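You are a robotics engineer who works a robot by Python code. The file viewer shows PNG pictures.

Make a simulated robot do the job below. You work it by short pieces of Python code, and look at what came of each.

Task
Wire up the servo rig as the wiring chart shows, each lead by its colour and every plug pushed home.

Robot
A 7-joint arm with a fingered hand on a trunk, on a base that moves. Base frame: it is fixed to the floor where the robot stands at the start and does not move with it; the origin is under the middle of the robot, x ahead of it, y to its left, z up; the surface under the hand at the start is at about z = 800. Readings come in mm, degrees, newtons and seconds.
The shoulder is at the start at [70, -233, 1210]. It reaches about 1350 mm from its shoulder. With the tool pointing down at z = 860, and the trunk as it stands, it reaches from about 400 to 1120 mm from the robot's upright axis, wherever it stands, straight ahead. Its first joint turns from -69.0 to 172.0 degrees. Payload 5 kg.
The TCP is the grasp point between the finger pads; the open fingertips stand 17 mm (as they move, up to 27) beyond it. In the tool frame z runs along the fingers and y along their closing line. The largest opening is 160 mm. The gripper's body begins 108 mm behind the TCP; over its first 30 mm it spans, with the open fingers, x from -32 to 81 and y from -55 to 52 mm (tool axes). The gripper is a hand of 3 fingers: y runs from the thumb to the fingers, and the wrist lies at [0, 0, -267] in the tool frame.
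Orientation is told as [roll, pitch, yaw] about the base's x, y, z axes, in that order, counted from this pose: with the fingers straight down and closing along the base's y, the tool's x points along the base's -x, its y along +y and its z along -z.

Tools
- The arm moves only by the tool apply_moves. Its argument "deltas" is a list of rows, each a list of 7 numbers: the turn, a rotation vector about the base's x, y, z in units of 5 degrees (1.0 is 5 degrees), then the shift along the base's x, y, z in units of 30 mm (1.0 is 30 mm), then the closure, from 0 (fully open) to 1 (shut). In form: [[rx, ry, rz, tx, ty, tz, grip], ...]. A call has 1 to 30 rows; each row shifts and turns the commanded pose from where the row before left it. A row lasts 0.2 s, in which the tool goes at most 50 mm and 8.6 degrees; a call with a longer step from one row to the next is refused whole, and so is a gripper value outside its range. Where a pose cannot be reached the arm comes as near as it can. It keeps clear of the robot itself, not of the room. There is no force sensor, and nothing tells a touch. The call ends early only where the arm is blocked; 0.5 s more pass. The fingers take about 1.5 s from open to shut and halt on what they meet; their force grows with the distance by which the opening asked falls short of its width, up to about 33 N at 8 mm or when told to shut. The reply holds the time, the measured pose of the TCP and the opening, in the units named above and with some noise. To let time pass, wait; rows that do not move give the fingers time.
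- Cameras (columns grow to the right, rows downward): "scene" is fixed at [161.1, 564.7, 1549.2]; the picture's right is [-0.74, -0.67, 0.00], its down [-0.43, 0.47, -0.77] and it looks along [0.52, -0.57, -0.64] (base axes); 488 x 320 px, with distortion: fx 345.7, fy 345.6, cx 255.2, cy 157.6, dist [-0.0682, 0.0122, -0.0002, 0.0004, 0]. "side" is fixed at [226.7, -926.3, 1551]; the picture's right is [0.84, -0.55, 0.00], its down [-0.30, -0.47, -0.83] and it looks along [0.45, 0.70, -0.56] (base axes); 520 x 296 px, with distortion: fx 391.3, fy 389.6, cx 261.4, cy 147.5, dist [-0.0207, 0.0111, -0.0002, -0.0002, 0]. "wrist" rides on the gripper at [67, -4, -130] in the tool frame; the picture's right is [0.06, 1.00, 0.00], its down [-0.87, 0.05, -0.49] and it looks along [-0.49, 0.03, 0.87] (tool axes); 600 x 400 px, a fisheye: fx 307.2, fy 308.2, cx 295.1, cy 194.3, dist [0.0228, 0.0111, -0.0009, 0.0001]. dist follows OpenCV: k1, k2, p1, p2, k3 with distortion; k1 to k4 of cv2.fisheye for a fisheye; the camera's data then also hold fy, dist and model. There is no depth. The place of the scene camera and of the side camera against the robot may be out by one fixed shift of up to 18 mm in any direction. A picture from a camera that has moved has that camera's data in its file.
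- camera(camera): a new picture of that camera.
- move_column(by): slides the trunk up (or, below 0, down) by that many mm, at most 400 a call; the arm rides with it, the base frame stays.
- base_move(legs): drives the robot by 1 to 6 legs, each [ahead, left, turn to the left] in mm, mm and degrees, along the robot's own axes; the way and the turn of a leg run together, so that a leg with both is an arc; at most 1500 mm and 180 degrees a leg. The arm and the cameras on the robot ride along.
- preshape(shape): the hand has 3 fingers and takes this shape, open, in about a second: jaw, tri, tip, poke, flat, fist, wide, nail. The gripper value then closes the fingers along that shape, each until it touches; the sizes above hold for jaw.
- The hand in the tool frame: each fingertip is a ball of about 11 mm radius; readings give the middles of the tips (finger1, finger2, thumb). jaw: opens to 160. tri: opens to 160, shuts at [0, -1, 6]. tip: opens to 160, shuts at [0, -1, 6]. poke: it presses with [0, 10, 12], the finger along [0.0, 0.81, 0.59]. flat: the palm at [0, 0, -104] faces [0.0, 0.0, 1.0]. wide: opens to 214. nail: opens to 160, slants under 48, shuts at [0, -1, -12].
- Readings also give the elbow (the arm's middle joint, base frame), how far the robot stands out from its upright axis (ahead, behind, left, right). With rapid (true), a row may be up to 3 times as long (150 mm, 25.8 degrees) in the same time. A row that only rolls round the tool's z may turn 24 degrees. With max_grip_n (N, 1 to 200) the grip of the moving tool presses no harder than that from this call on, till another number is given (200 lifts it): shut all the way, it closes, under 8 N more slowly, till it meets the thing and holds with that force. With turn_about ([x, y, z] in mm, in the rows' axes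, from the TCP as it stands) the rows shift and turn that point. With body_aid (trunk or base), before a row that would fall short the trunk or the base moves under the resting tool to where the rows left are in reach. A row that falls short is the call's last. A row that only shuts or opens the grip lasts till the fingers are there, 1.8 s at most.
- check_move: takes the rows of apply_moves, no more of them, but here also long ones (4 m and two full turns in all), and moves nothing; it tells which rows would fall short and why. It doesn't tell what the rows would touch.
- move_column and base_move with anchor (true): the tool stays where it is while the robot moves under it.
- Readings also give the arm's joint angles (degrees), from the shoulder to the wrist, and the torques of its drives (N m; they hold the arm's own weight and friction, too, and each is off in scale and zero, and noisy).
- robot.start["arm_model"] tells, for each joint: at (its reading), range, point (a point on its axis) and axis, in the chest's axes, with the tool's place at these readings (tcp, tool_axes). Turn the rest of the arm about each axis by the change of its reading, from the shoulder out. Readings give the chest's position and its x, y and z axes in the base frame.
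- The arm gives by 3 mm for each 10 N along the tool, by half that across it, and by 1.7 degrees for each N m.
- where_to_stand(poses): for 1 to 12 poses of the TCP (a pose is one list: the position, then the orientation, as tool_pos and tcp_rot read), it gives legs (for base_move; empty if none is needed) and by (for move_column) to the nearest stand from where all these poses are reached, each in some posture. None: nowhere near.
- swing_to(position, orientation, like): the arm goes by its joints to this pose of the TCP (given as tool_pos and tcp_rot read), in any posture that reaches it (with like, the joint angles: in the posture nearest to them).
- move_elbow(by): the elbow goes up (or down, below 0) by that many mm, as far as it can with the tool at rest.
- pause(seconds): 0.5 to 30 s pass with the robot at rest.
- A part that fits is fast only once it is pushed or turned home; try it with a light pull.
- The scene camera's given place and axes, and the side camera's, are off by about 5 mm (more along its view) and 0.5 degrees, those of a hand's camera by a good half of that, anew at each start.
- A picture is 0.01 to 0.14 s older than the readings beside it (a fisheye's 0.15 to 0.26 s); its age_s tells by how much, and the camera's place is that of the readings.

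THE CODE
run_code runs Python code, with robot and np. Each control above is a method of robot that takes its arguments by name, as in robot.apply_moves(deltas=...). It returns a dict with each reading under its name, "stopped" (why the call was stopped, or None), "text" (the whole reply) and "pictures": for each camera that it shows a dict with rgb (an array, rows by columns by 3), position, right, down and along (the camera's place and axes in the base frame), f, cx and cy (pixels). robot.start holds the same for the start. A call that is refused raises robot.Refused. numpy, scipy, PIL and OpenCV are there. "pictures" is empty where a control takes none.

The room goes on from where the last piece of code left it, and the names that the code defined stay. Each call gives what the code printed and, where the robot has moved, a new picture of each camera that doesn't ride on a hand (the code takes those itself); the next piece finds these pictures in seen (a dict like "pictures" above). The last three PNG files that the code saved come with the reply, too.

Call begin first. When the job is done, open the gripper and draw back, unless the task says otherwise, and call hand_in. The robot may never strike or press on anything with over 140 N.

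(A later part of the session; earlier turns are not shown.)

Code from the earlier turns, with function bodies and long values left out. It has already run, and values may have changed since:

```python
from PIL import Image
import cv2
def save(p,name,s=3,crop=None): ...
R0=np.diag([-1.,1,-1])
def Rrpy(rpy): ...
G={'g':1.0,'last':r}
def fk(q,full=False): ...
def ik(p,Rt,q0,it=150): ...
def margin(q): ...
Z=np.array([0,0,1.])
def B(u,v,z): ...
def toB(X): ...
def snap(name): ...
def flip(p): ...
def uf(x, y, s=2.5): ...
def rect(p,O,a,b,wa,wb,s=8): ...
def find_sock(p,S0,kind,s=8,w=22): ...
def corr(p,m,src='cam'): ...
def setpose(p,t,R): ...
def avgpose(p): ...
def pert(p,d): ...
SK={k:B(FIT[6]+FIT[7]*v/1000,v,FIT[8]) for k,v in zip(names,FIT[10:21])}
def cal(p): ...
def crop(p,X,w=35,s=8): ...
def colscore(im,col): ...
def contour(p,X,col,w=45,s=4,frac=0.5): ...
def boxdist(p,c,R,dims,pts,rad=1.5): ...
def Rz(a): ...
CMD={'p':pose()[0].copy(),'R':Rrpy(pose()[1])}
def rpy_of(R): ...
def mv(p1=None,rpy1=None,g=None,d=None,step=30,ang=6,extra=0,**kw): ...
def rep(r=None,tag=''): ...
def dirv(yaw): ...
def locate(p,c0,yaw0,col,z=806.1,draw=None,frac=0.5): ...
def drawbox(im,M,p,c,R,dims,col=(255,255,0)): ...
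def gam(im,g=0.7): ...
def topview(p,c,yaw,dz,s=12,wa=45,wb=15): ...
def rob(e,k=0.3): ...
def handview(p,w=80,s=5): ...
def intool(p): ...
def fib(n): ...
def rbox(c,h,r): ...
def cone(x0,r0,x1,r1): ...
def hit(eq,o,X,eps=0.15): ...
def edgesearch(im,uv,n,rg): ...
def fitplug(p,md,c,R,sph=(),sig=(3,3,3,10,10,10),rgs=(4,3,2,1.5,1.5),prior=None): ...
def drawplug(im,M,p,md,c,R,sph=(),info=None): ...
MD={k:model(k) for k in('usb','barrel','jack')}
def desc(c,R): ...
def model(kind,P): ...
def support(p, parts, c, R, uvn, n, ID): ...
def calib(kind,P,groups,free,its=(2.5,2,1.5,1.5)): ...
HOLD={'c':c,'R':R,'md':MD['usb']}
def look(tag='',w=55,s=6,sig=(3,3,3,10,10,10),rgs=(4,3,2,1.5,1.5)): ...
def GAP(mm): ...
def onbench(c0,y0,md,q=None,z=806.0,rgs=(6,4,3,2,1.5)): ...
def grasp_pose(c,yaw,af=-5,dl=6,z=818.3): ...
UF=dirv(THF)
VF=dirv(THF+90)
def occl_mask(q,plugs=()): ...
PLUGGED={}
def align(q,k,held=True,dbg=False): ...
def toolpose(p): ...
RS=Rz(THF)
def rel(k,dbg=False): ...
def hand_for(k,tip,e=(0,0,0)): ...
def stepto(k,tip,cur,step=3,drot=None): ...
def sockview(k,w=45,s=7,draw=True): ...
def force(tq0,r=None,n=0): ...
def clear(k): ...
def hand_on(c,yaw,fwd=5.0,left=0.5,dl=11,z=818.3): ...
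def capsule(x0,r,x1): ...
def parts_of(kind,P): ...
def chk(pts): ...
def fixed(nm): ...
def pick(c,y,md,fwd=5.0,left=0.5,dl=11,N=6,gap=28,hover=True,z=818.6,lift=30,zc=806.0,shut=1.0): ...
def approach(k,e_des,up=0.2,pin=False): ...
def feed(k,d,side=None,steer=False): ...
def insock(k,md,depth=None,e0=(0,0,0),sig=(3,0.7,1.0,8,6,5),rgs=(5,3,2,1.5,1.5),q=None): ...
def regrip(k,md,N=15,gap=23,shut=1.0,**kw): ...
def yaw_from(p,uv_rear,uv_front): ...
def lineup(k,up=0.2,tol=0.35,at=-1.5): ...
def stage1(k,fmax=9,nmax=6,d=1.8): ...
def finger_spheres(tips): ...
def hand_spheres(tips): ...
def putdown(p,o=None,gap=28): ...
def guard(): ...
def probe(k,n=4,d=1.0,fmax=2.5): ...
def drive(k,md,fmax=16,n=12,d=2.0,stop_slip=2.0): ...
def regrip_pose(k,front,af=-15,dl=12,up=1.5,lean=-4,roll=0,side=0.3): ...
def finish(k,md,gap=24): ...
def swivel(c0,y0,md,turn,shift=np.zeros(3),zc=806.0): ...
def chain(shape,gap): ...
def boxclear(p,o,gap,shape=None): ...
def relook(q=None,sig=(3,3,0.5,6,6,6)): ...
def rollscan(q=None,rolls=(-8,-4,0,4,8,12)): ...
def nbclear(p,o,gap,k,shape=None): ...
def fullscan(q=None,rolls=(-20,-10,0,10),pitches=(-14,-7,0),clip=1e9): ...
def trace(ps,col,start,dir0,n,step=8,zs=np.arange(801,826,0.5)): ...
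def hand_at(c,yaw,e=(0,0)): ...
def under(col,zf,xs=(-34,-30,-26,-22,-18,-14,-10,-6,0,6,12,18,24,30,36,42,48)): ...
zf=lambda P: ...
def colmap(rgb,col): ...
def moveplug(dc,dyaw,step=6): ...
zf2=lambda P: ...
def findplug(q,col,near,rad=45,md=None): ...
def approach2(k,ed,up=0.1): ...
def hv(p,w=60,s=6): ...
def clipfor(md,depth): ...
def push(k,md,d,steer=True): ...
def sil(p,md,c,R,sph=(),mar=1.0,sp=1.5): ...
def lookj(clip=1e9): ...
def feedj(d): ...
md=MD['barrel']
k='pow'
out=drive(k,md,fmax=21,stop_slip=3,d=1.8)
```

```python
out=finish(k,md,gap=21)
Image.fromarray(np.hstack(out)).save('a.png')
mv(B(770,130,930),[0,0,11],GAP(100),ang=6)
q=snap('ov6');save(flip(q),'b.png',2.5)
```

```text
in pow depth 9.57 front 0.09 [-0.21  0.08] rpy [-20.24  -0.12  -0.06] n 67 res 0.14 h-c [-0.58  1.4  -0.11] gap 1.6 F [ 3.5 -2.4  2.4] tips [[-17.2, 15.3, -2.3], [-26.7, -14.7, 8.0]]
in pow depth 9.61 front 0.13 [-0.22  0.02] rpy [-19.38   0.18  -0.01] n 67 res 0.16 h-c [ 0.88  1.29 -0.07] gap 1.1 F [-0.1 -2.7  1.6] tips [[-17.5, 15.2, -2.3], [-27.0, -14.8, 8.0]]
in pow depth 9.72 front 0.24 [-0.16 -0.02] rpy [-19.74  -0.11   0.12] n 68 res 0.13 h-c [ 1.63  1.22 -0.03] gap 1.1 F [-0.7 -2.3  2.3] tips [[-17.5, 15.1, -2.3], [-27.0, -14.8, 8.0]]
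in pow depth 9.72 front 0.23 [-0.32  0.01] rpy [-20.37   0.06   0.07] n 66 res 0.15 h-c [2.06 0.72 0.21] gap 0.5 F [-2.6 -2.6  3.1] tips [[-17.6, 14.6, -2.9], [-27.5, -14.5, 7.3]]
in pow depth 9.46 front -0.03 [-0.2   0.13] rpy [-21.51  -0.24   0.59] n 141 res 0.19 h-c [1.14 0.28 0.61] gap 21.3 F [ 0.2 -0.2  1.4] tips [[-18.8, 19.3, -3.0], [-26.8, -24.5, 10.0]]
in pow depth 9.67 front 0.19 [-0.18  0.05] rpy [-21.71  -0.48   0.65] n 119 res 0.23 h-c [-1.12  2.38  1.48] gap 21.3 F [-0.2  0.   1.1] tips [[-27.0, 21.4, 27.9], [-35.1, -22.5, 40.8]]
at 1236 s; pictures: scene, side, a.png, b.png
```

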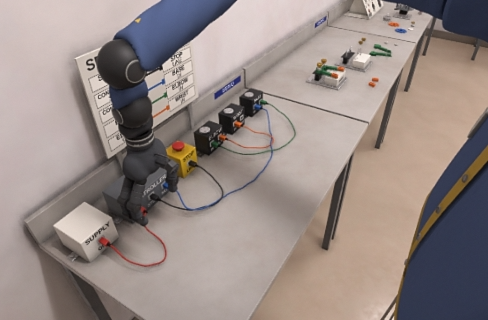

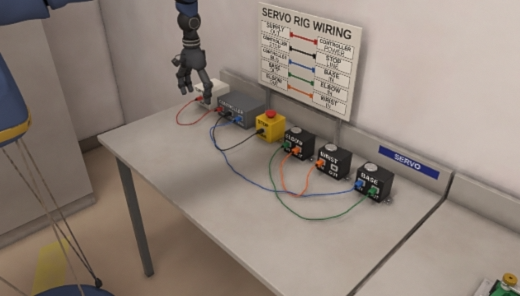

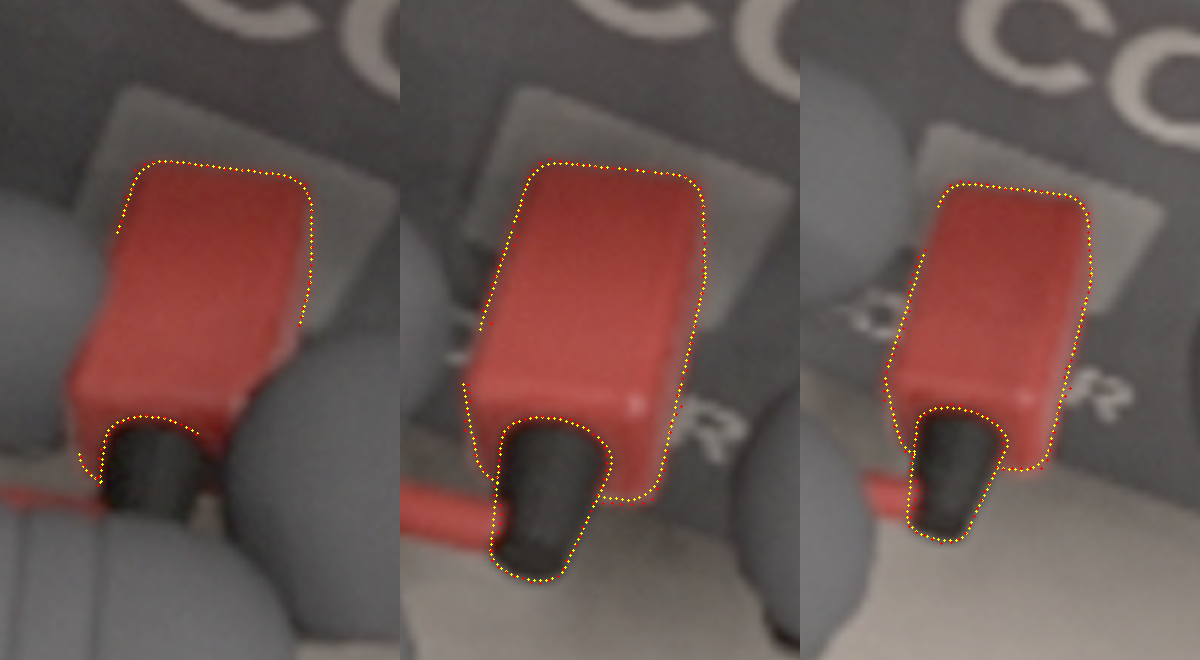

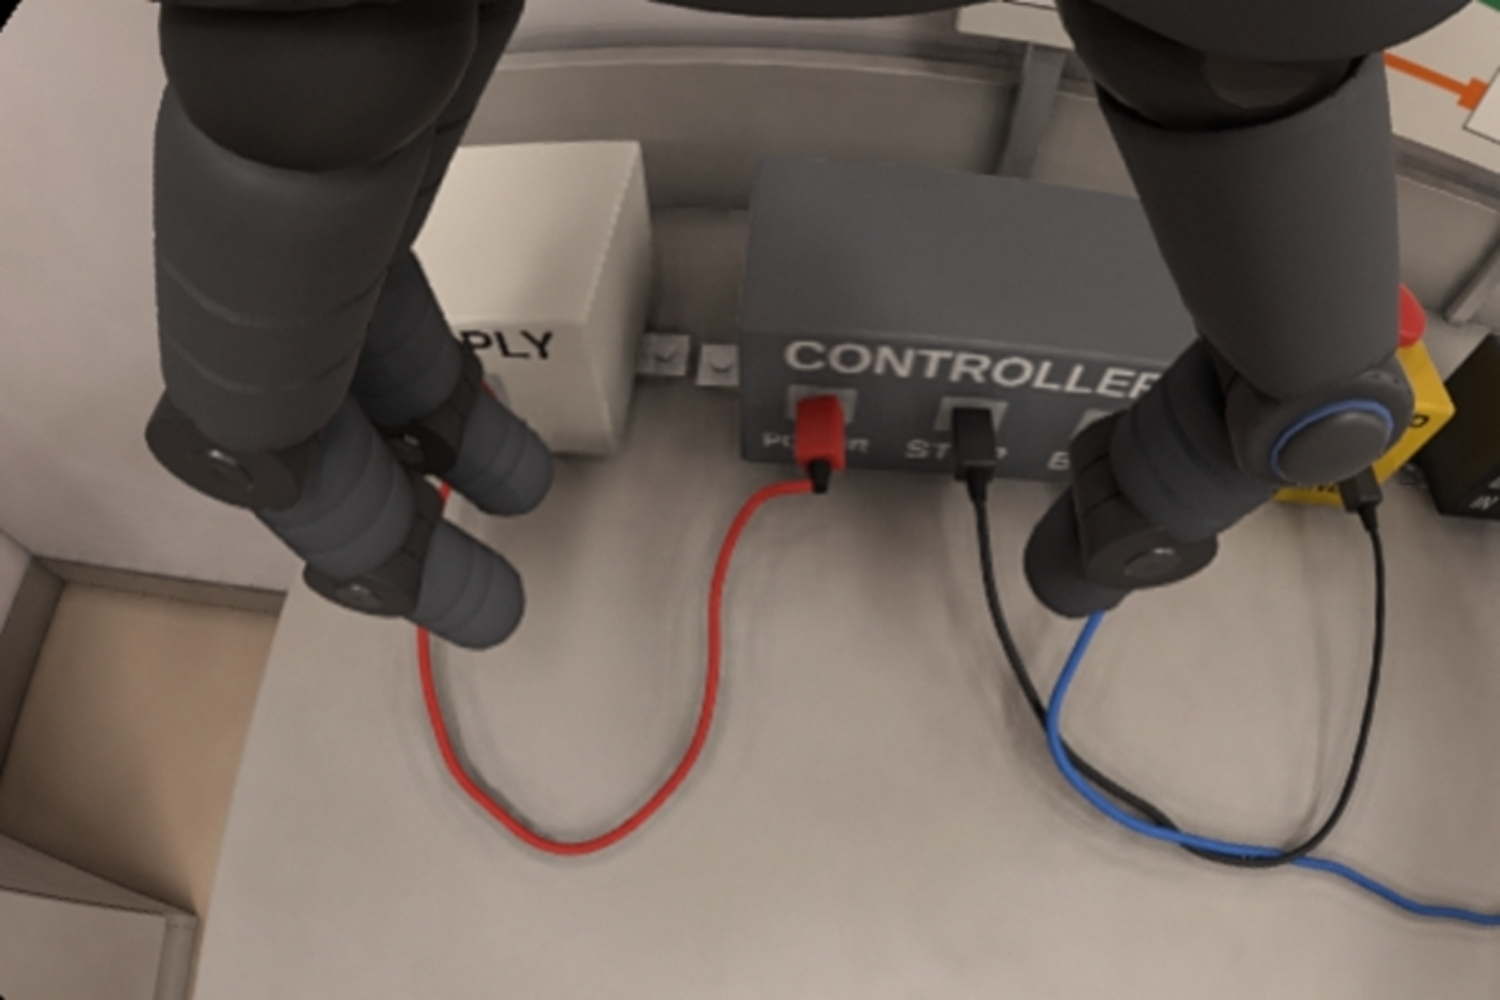

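```python
r=robot.preshape(shape='jaw');G['last']=r;G['g']=0;G['shape']='jaw';HOLD['gap0']=None
kw=dict(af=-15.5,dl=11,up=1.2,lean=-5,side=0.3)
t,o=regrip_pose(k,0,roll=-18,**kw);t2,o2=regrip_pose(k,0,roll=3,**kw)
print(boxclear(t,o,23),nbclear(t,o,23,'cstop'),boxclear(t2,o2,6),nbclear(t2,o2,23,'cstop'))
nz=RS@Rrpy([-18,0,0])@Z
mv(t+nz*45-UF*15,o,GAP(24),ang=6);mv(t+nz*20-UF*3,o,step=10);del PLUGGED[k]
G['depth']=9.6;G['e']=np.array([-21.,0,0]);out=[insock(k,md,9.6,G['e'])]
mv(t-(G['t']-CMD['p']),o,step=5);out.append(insock(k,md,9.6,G['e']))
Image.fromarray(np.hstack(out)).save('a.png');save(flip(G['q']),'c.png',2)
```

```text
4.7 (np.float64(12.7), np.float64(17.1)) 3.2 (np.float64(2.7), np.float64(7.7))
in pow depth 9.41 front -0.08 [0.21 0.02] rpy [-17.86   0.15   1.25] n 123 res 0.27 h-c [0.18 2.02 0.29] gap 23.7 F [ 0.5 -1.6  0.3] tips [[-19.8, 32.1, 11.9], [-27.0, -15.4, 28.0]]
in pow depth 9.34 front -0.15 [-0.25  0.16] rpy [-22.7   -0.68   0.41] n 138 res 0.18 h-c [0.16 1.23 1.47] gap 23.7 F [ 0.5 -0.7 -0.5] tips [[-16.9, 23.1, -6.2], [-24.2, -24.4, 9.9]]
at 1242 s; pictures: scene, side, a.png, c.png
```

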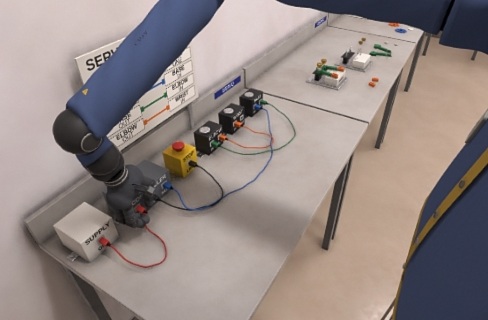

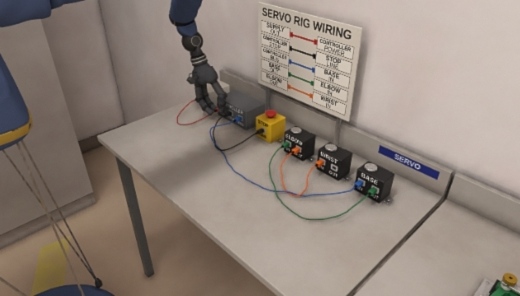

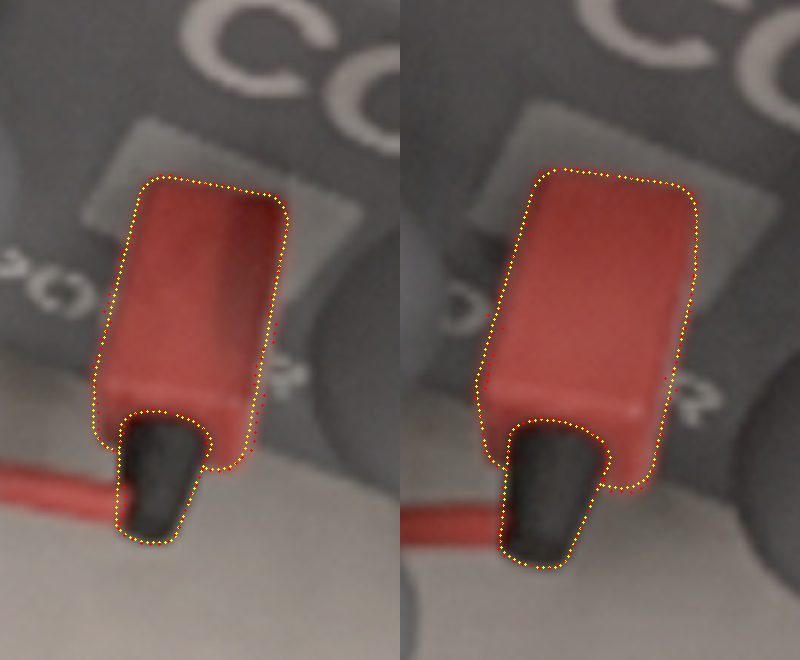

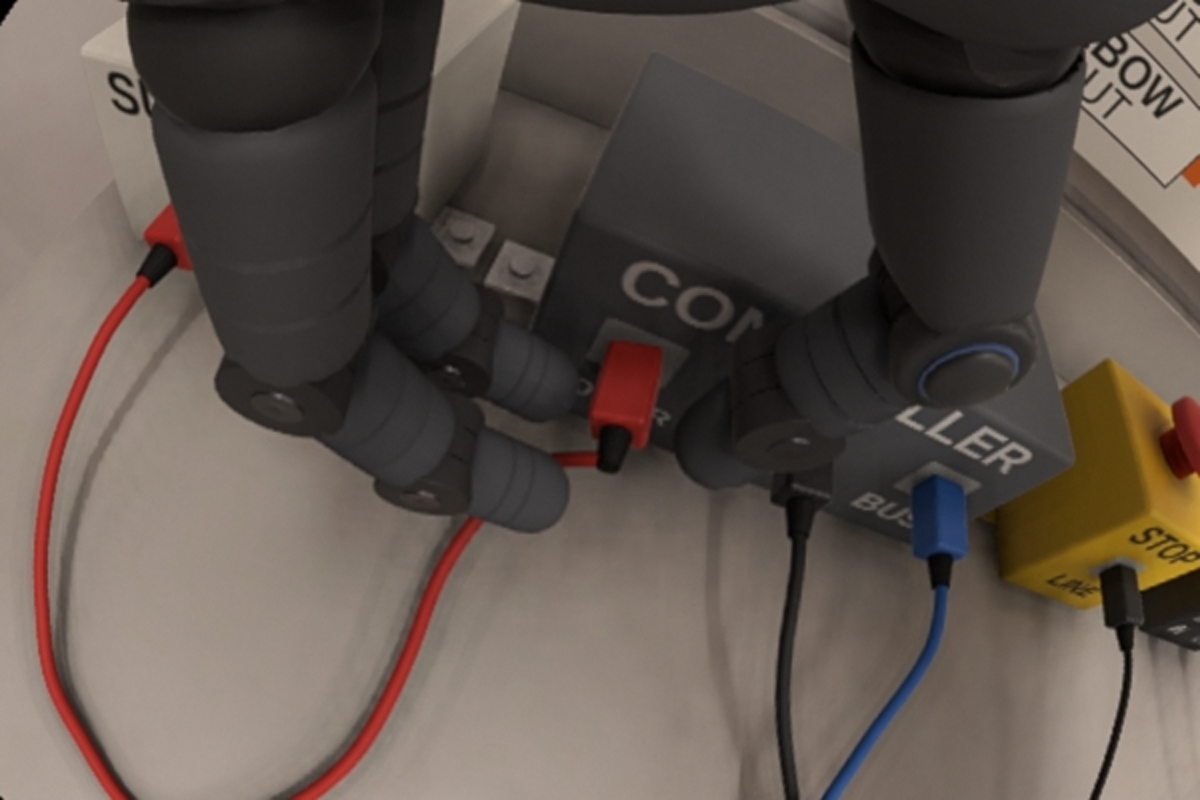

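```python
mv(d=VF*0.6)
G['tq0']=np.mean([G['last']['joint torques']]+[robot.pause(seconds=0.5)['joint torques'] for i in range(2)],0)
mv(g=1.0,max_grip_n=13);robot.pause(seconds=0.5);out=[insock(k,md,9.6,G['e'])]
mv(d=UF*1.2)
for i in range(3):
    a=7.5;Rw=RS@Rrpy([a,0,0])@RS.T;d=Rw@(G['t']-SK[k])+SK[k]-G['t']
    mv(CMD['p']+d,rpy_of(Rw@CMD['R']),step=2,ang=2.5);im=insock(k,md,9.6,G['e']*[1,0,0]+[a*0.85,0,0])
    if abs(G['F'][1:]).max()>9 or G['front']<-1: break
out.append(im)
for i in range(4):
    if G['F'][0]>14: break
    mv(d=UF*1.5-VF*np.clip(G['F'][1]*0.15,-0.5,0.5)-Z*np.clip(G['F'][2]*0.15,-0.5,0.5),step=2);im=insock(k,md,9.6,G['e'])
out.append(im);print(boxclear(G['t'],rpy_of(G['Rt']@R0),5))
out+=finish(k,md,gap=20)[-1:]
Image.fromarray(np.hstack(out)).save('a.png')
```

```text
in pow depth 9.63 front 0.15 [ 0.18 -0.11] rpy [-16.17  -0.11   0.68] n 81 res 0.21 h-c [0.31 1.6  0.2 ] gap 6.7 F [ 3.2 -0.7 -0.3] tips [[-14.8, 15.2, -3.7], [-25.5, -15.4, 7.7]]
in pow depth 9.52 front 0.04 [-0.18  0.07] rpy [-18.98   0.22  -0.72] n 72 res 0.11 h-c [-0.71  1.62  0.52] gap 6.7 F [4.4 1.9 1.1] tips [[-14.7, 16.2, -1.5], [-24.7, -15.5, 4.8]]
in pow depth 9.51 front 0.03 [-0.11 -0.01] rpy [-13.27   0.07  -1.51] n 74 res 0.11 h-c [-0.87  1.88  0.49] gap 6.7 F [4.9 2.6 0.6] tips [[-14.5, 16.2, -1.1], [-25.0, -15.7, 2.7]]
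in pow depth 9.62 front 0.14 [-0.13 -0.05] rpy [-7.43 -0.28 -1.15] n 72 res 0.13 h-c [-0.97  1.61  0.82] gap 6.6 F [6.6 4.1 0.7] tips [[-14.7, 16.0, 1.4], [-25.0, -16.2, 0.9]]
in pow depth 9.70 front 0.22 [-0.11 -0.06] rpy [-7.08 -0.37 -0.8 ] n 74 res 0.17 h-c [-2.19  1.77  0.74] gap 6.6 F [10.1  3.6  1. ] tips [[-14.4, 15.7, 1.2], [-24.7, -16.5, 0.7]]
in pow depth 9.69 front 0.20 [-0.11 -0.07] rpy [-6.17 -0.2  -0.19] n 73 res 0.13 h-c [-3.42  1.95  0.79] gap 6.6 F [14.2  2.9 -0.3] tips [[-14.2, 15.4, 1.1], [-24.4, -16.8, 0.6]]
2.8
in pow depth 9.63 front 0.14 [-0.14 -0.01] rpy [-6.36  0.05 -0.03] n 77 res 0.17 h-c [0.75 1.56 1.09] gap 6.4 F [2.3 1.3 0.8] tips [[-15.0, 15.0, 1.5], [-25.2, -17.2, 0.9]]
in pow depth 9.71 front 0.23 [-0.23 -0.03] rpy [-6.05 -0.09 -0.11] n 80 res 0.14 h-c [1.85 1.39 0.92] gap 6.4 F [-2.3  0.8  0.3] tips [[-16.2, 15.6, 2.0], [-25.5, -17.4, 0.8]]
in pow depth 9.61 front 0.12 [-0.08  0.01] rpy [-5.92  0.3  -0.09] n 134 res 0.16 h-c [0.67 0.52 0.7 ] gap 20.7 F [ 0.8  3.4 -0.6] tips [[-18.0, 20.3, 2.3], [-25.7, -24.5, -0.4]]
in pow depth 9.57 front 0.09 [-0.15 -0.03] rpy [-6.42  0.01 -0.03] n 114 res 0.19 h-c [1.3  0.22 1.59] gap 20.7 F [ 0.2  3.6 -0.2] tips [[-23.4, 20.0, 33.2], [-31.1, -24.7, 30.4]]
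at 1259 s; pictures: scene, side, a.png
```

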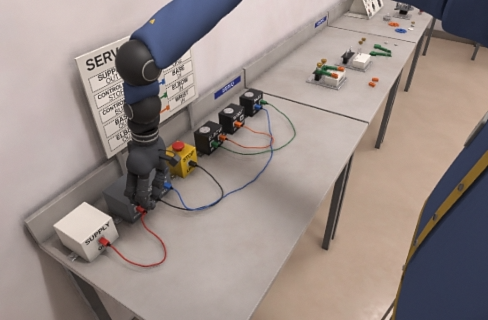

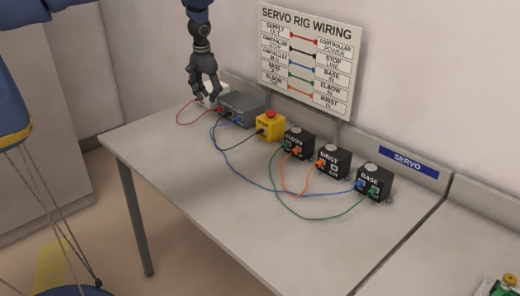

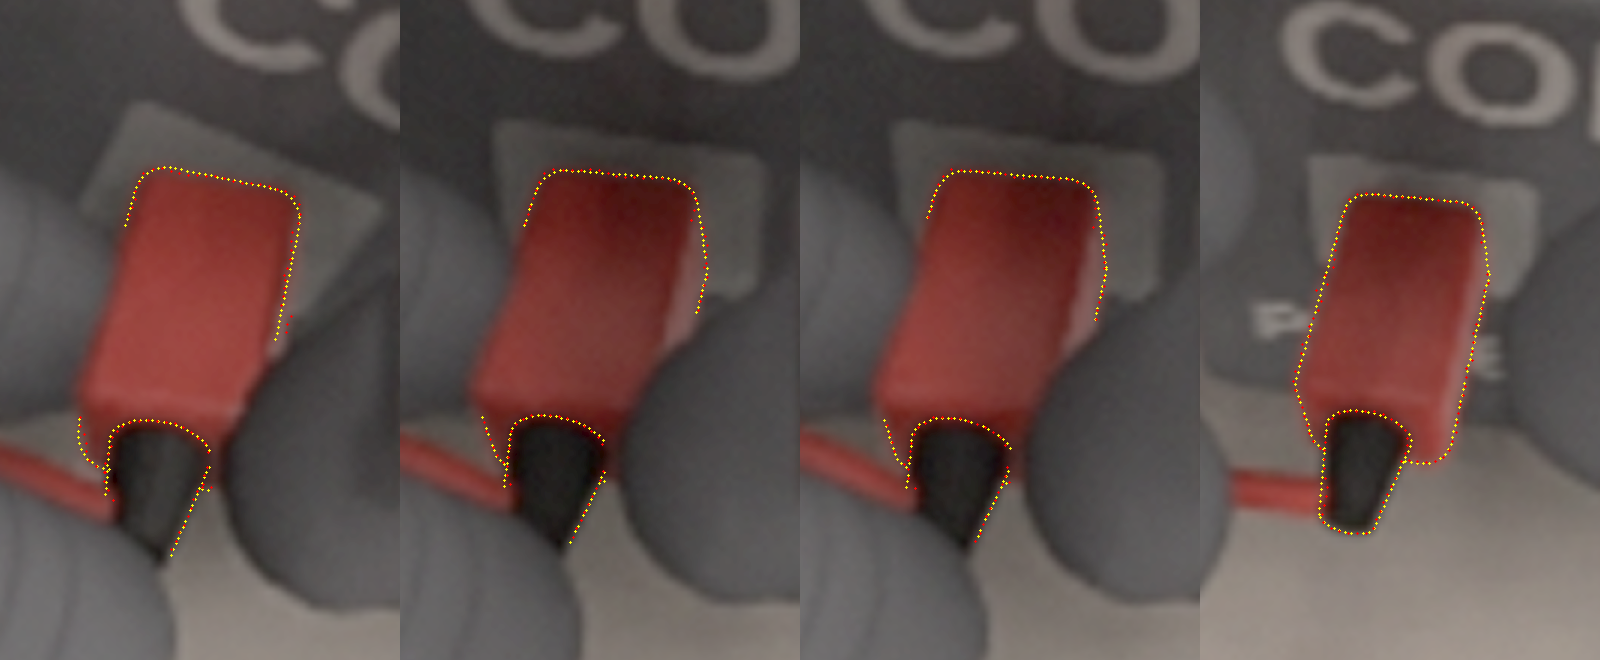

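```python
allp=[('sup','barrel'),('pow','barrel'),('cstop','jack'),('bus','usb'),('line','jack'),('elbin','usb'),('elbout','usb'),('wrin','usb'),('bin','usb'),('bout','usb')]
out=[];rep={};G['upp']=None
mv(B(800,120,915),[0,-4,17],GAP(46),ang=6)
for k,kd in allp:
    md=MD[kd];tg=SK[k]-UF*52;tg[2]=900;print(k,'clear',boxclear(tg,[0,-4,17],46),end=' ')
    mv(tg,[0,-4,17],step=20);PLUGGED.pop(k,None);G['tq0']=np.array(G['last']['joint torques'])
    im=insock(k,md,md['P']['tl'],(-5 if kd!='usb' else 0,0,0),sig=(3,0.7,1.0,8,1,2),rgs=(3,2,1.5,1.5));PLUGGED[k]=md;rep[k]=round(G['front'],2)
    im=np.ascontiguousarray(gam(crop(G['p'],SK[k]-UF*6,50,4)[0],0.6)[::-1,::-1][:,40:-40]);cv2.putText(im,k,(8,24),0,0.8,(255,255,0),2);out.append(im)
print(rep)
Image.fromarray(np.vstack([np.hstack(out[:5]),np.hstack(out[5:])])).save('a.png')
```

```text
sup clear 30.8 in sup depth 9.49 front 0.01 [-0.02  0.04] rpy [-12.88  -0.55   0.67] n 99 res 0.11 h-c [-0.82  1.05  0.89] gap 46.1 F [ 0.3 -0.1  0.3] tips [[-41.5, 36.0, 54.5], [-48.3, -33.9, 55.0]]
pow clear 31.6 in pow depth 9.73 front 0.24 [-0.14  0.01] rpy [-4.79  0.14  0.12] n 102 res 0.19 h-c [-0.3   2.34  0.14] gap 46.1 F [ 0.  -0.3  0. ] tips [[-41.0, 37.3, 53.8], [-47.7, -32.6, 54.3]]
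cstop clear 31.2 in cstop depth 30.22 front 0.22 [ 0.18 -0.02] rpy [-2.45  0.03  0.4 ] n 84 res 0.17 h-c [0.89 2.35 1.26] gap 46.3 F [ 0.7 -0.2 -0.4] tips [[-39.5, 37.8, 54.4], [-46.5, -32.6, 55.4]]
bus clear 31.3 in bus depth 11.55 front 0.40 [0.2  0.02] rpy [ 2.59 -0.91  0.02] n 98 res 0.16 h-c [1.06 2.86 1.96] gap 46.3 F [ 0.7 -0.5  0. ] tips [[-39.4, 38.4, 55.2], [-46.4, -32.1, 56.1]]
line clear 31.5 in line depth 29.81 front -0.19 [ 0.24 -0.02] rpy [-0.54  0.03 -0.01] n 87 res 0.19 h-c [-0.01  1.33  2.13] gap 46.3 F [0.2 0.7 1.5] tips [[-40.4, 36.8, 55.3], [-47.4, -33.6, 56.3]]
elbin clear 33.9 in elbin depth 11.41 front 0.27 [0.27 0.02] rpy [-3.77 -0.49 -0.16] n 103 res 0.14 h-c [0.31 0.98 0.46] gap 46.3 F [ 0.2 -0.2  0.6] tips [[-40.1, 36.5, 53.6], [-47.1, -34.0, 54.6]]
elbout clear 31.9 in elbout depth 11.39 front 0.24 [0.07 0.02] rpy [-0.34 -0.85 -0.23] n 101 res 0.19 h-c [0.88 2.13 0.59] gap 46.3 F [-0.1 -0.1  0.2] tips [[-39.5, 37.6, 53.8], [-46.5, -32.8, 54.7]]
wrin clear 34.2 in wrin depth 11.34 front 0.19 [ 0.12 -0.01] rpy [-0.49 -0.33  0.33] n 102 res 0.18 h-c [-0.34  1.4   0.17] gap 46.3 F [ 0.1 -0.   0.4] tips [[-40.8, 36.9, 53.4], [-47.8, -33.6, 54.3]]
bin clear 34.5 in bin depth 11.43 front 0.29 [0.15 0.01] rpy [-1.43 -0.16  0.07] n 102 res 0.11 h-c [-0.02  1.71  0.03] gap 46.3 F [ 0.5  0.  -1. ] tips [[-40.5, 37.2, 53.2], [-47.4, -33.2, 54.2]]
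bout clear 32.5 in bout depth 11.58 front 0.43 [ 0.23 -0.01] rpy [-0.91 -0.6  -0.11] n 103 res 0.17 h-c [1.86 2.08 1.15] gap 46.3 F [ 0.  -0.4 -0.2] tips [[-38.6, 37.6, 54.3], [-45.5, -32.9, 55.3]]
{'sup': np.float64(0.01), 'pow': np.float64(0.24), 'cstop': np.float64(0.22), 'bus': np.float64(0.4), 'line': np.float64(-0.19), 'elbin': np.float64(0.27), 'elbout': np.float64(0.24), 'wrin': np.float64(0.19), 'bin': np.float64(0.29), 'bout': np.float64(0.43)}
at 1280 s; pictures: scene, side, a.png
```

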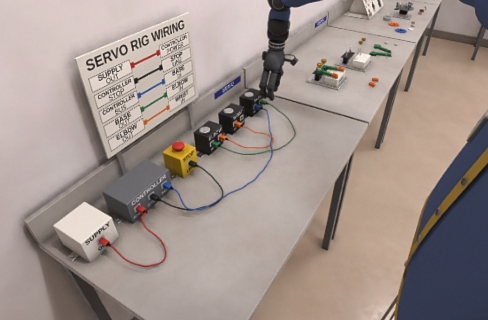

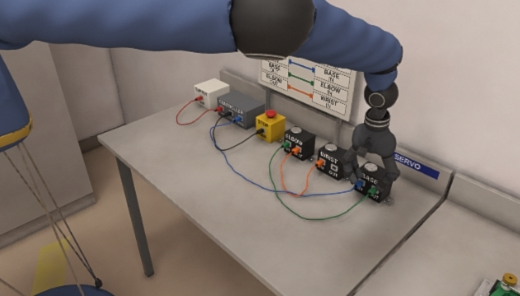

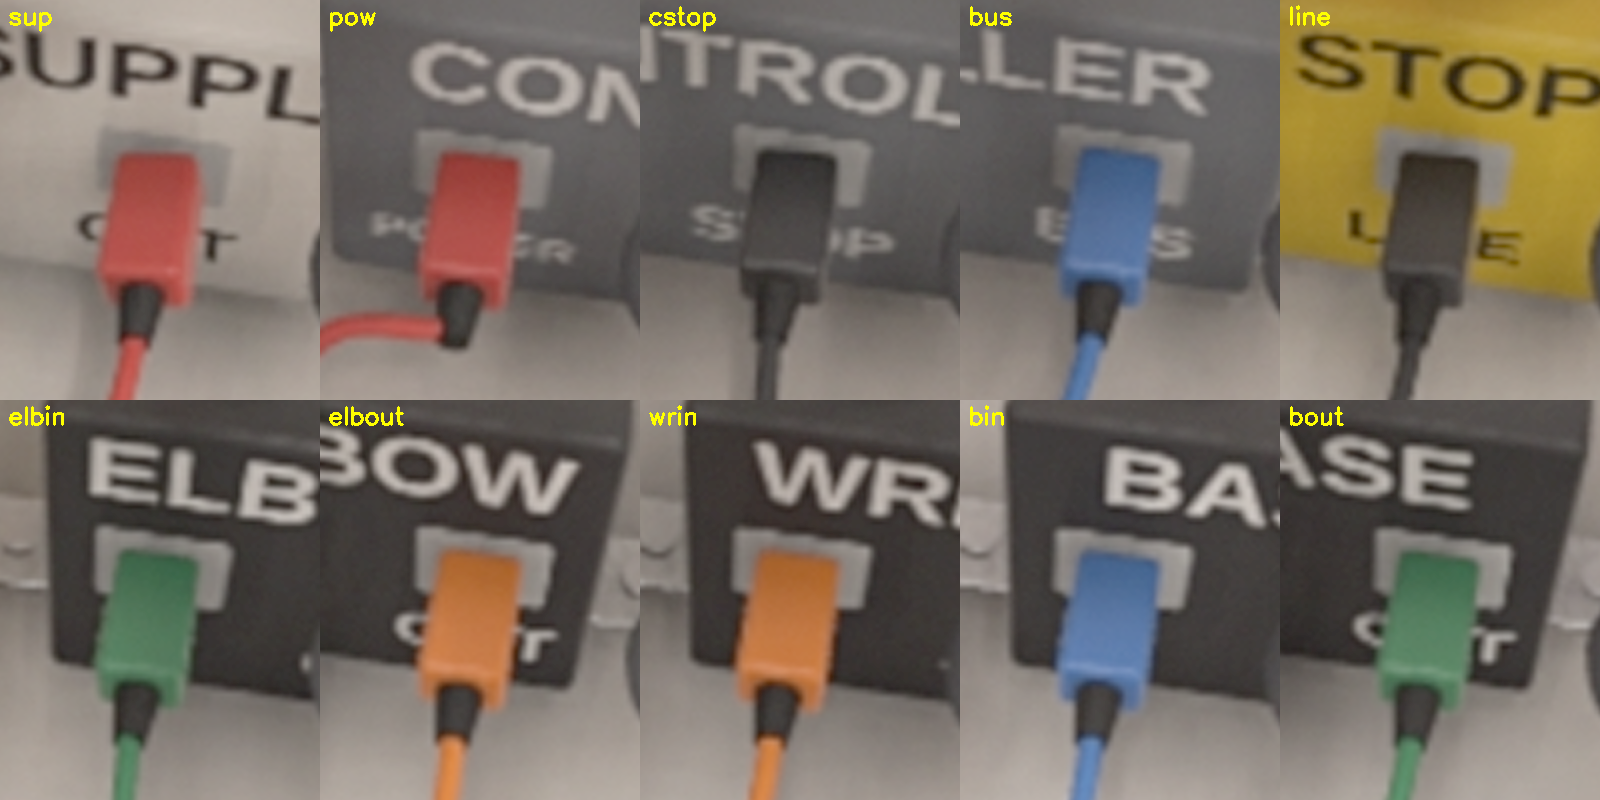

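```python
mv(B(720,-450,980),[0,0,11],step=25)
mv(B(600,-200,1080),[0,0,11],0.0,step=25);robot.pause(seconds=3)
sc=robot.camera(camera='scene')['pictures']['scene'];save(sc,'a.png',4,crop=(20,0,330,290))
sd=robot.camera(camera='side')['pictures']['side'];save(sd,'b.png',5,crop=(160,0,430,240))
print(G['last']['finger_gap'],G['last']['tool_pos'])
```

```text
159.9 [629.0, -77.8, 1081.0]
at 1288 s; pictures: scene, side, a.png, b.png
```

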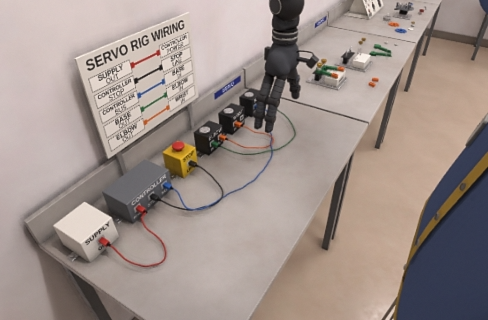

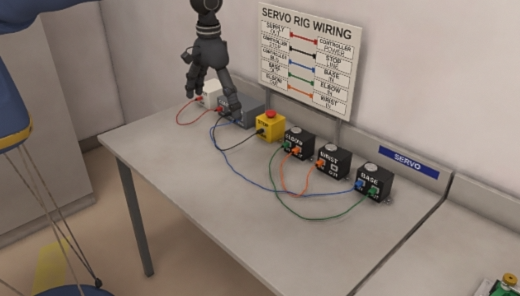

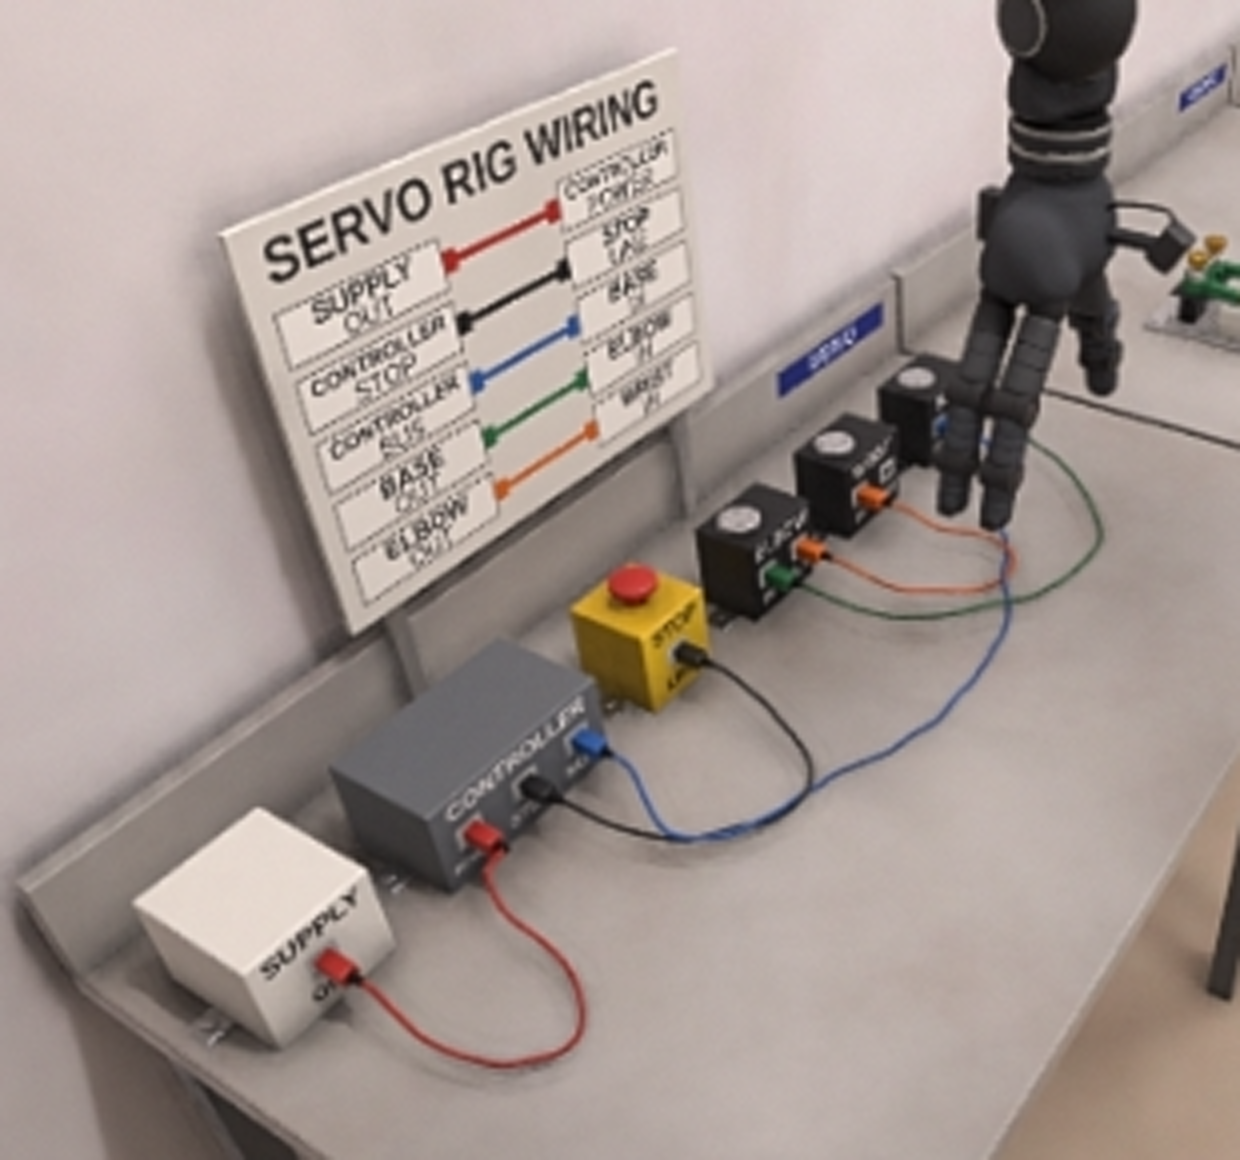

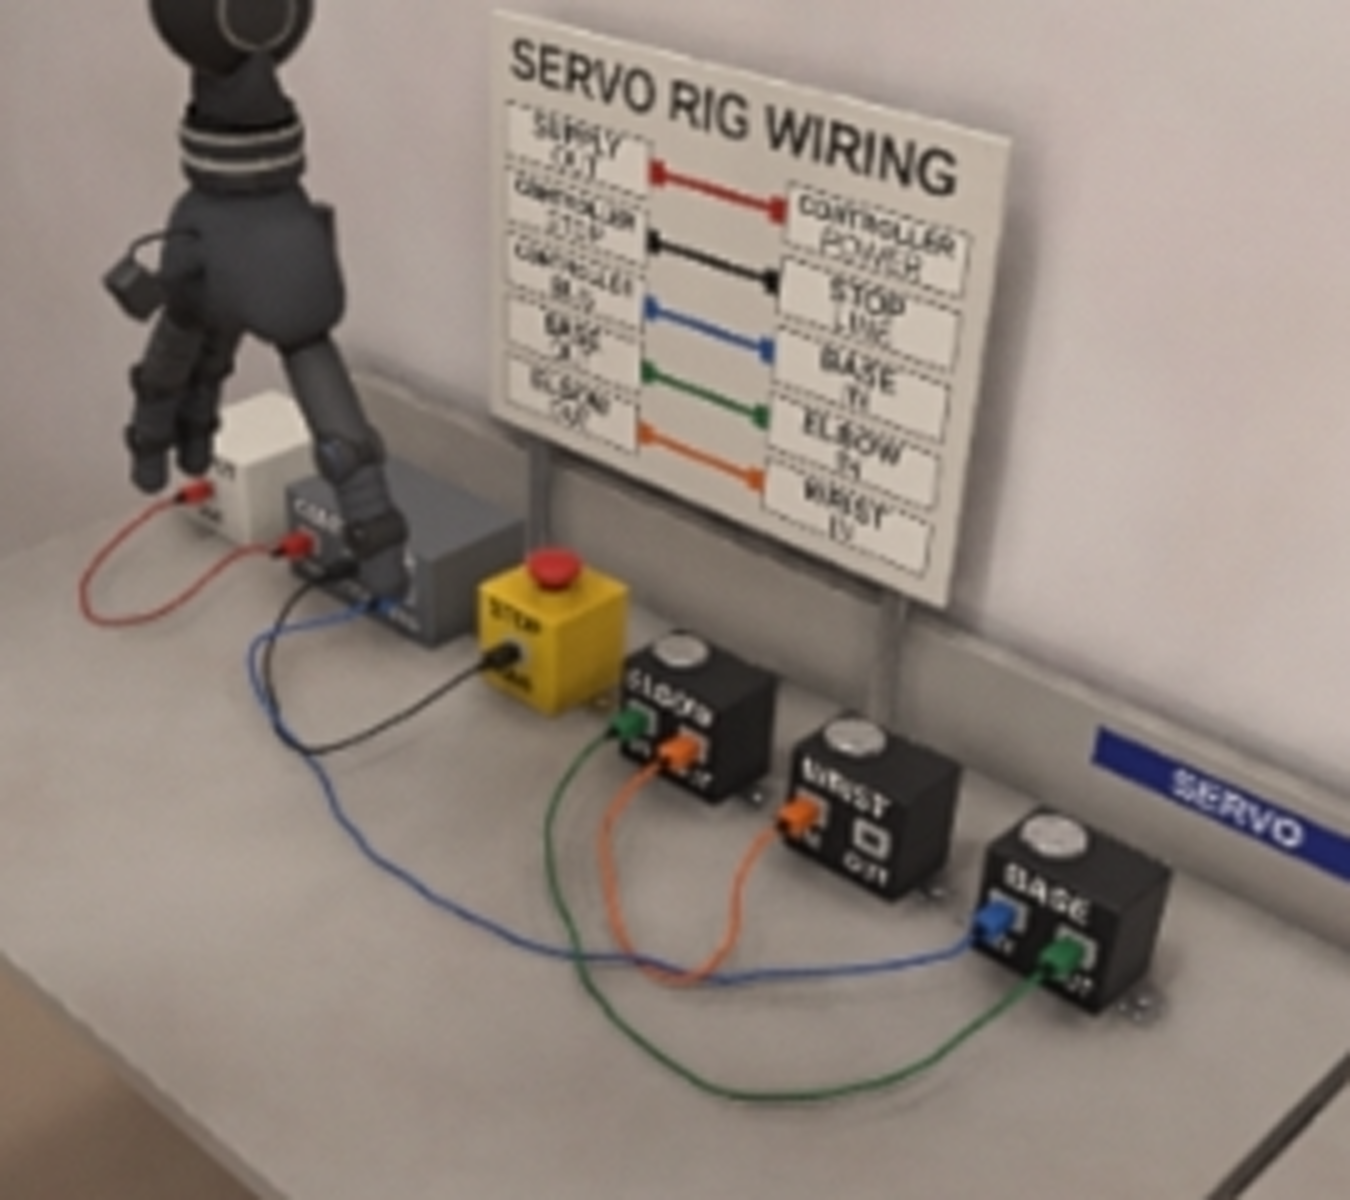

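Request:
hand_in()

```text
Handed in.
```

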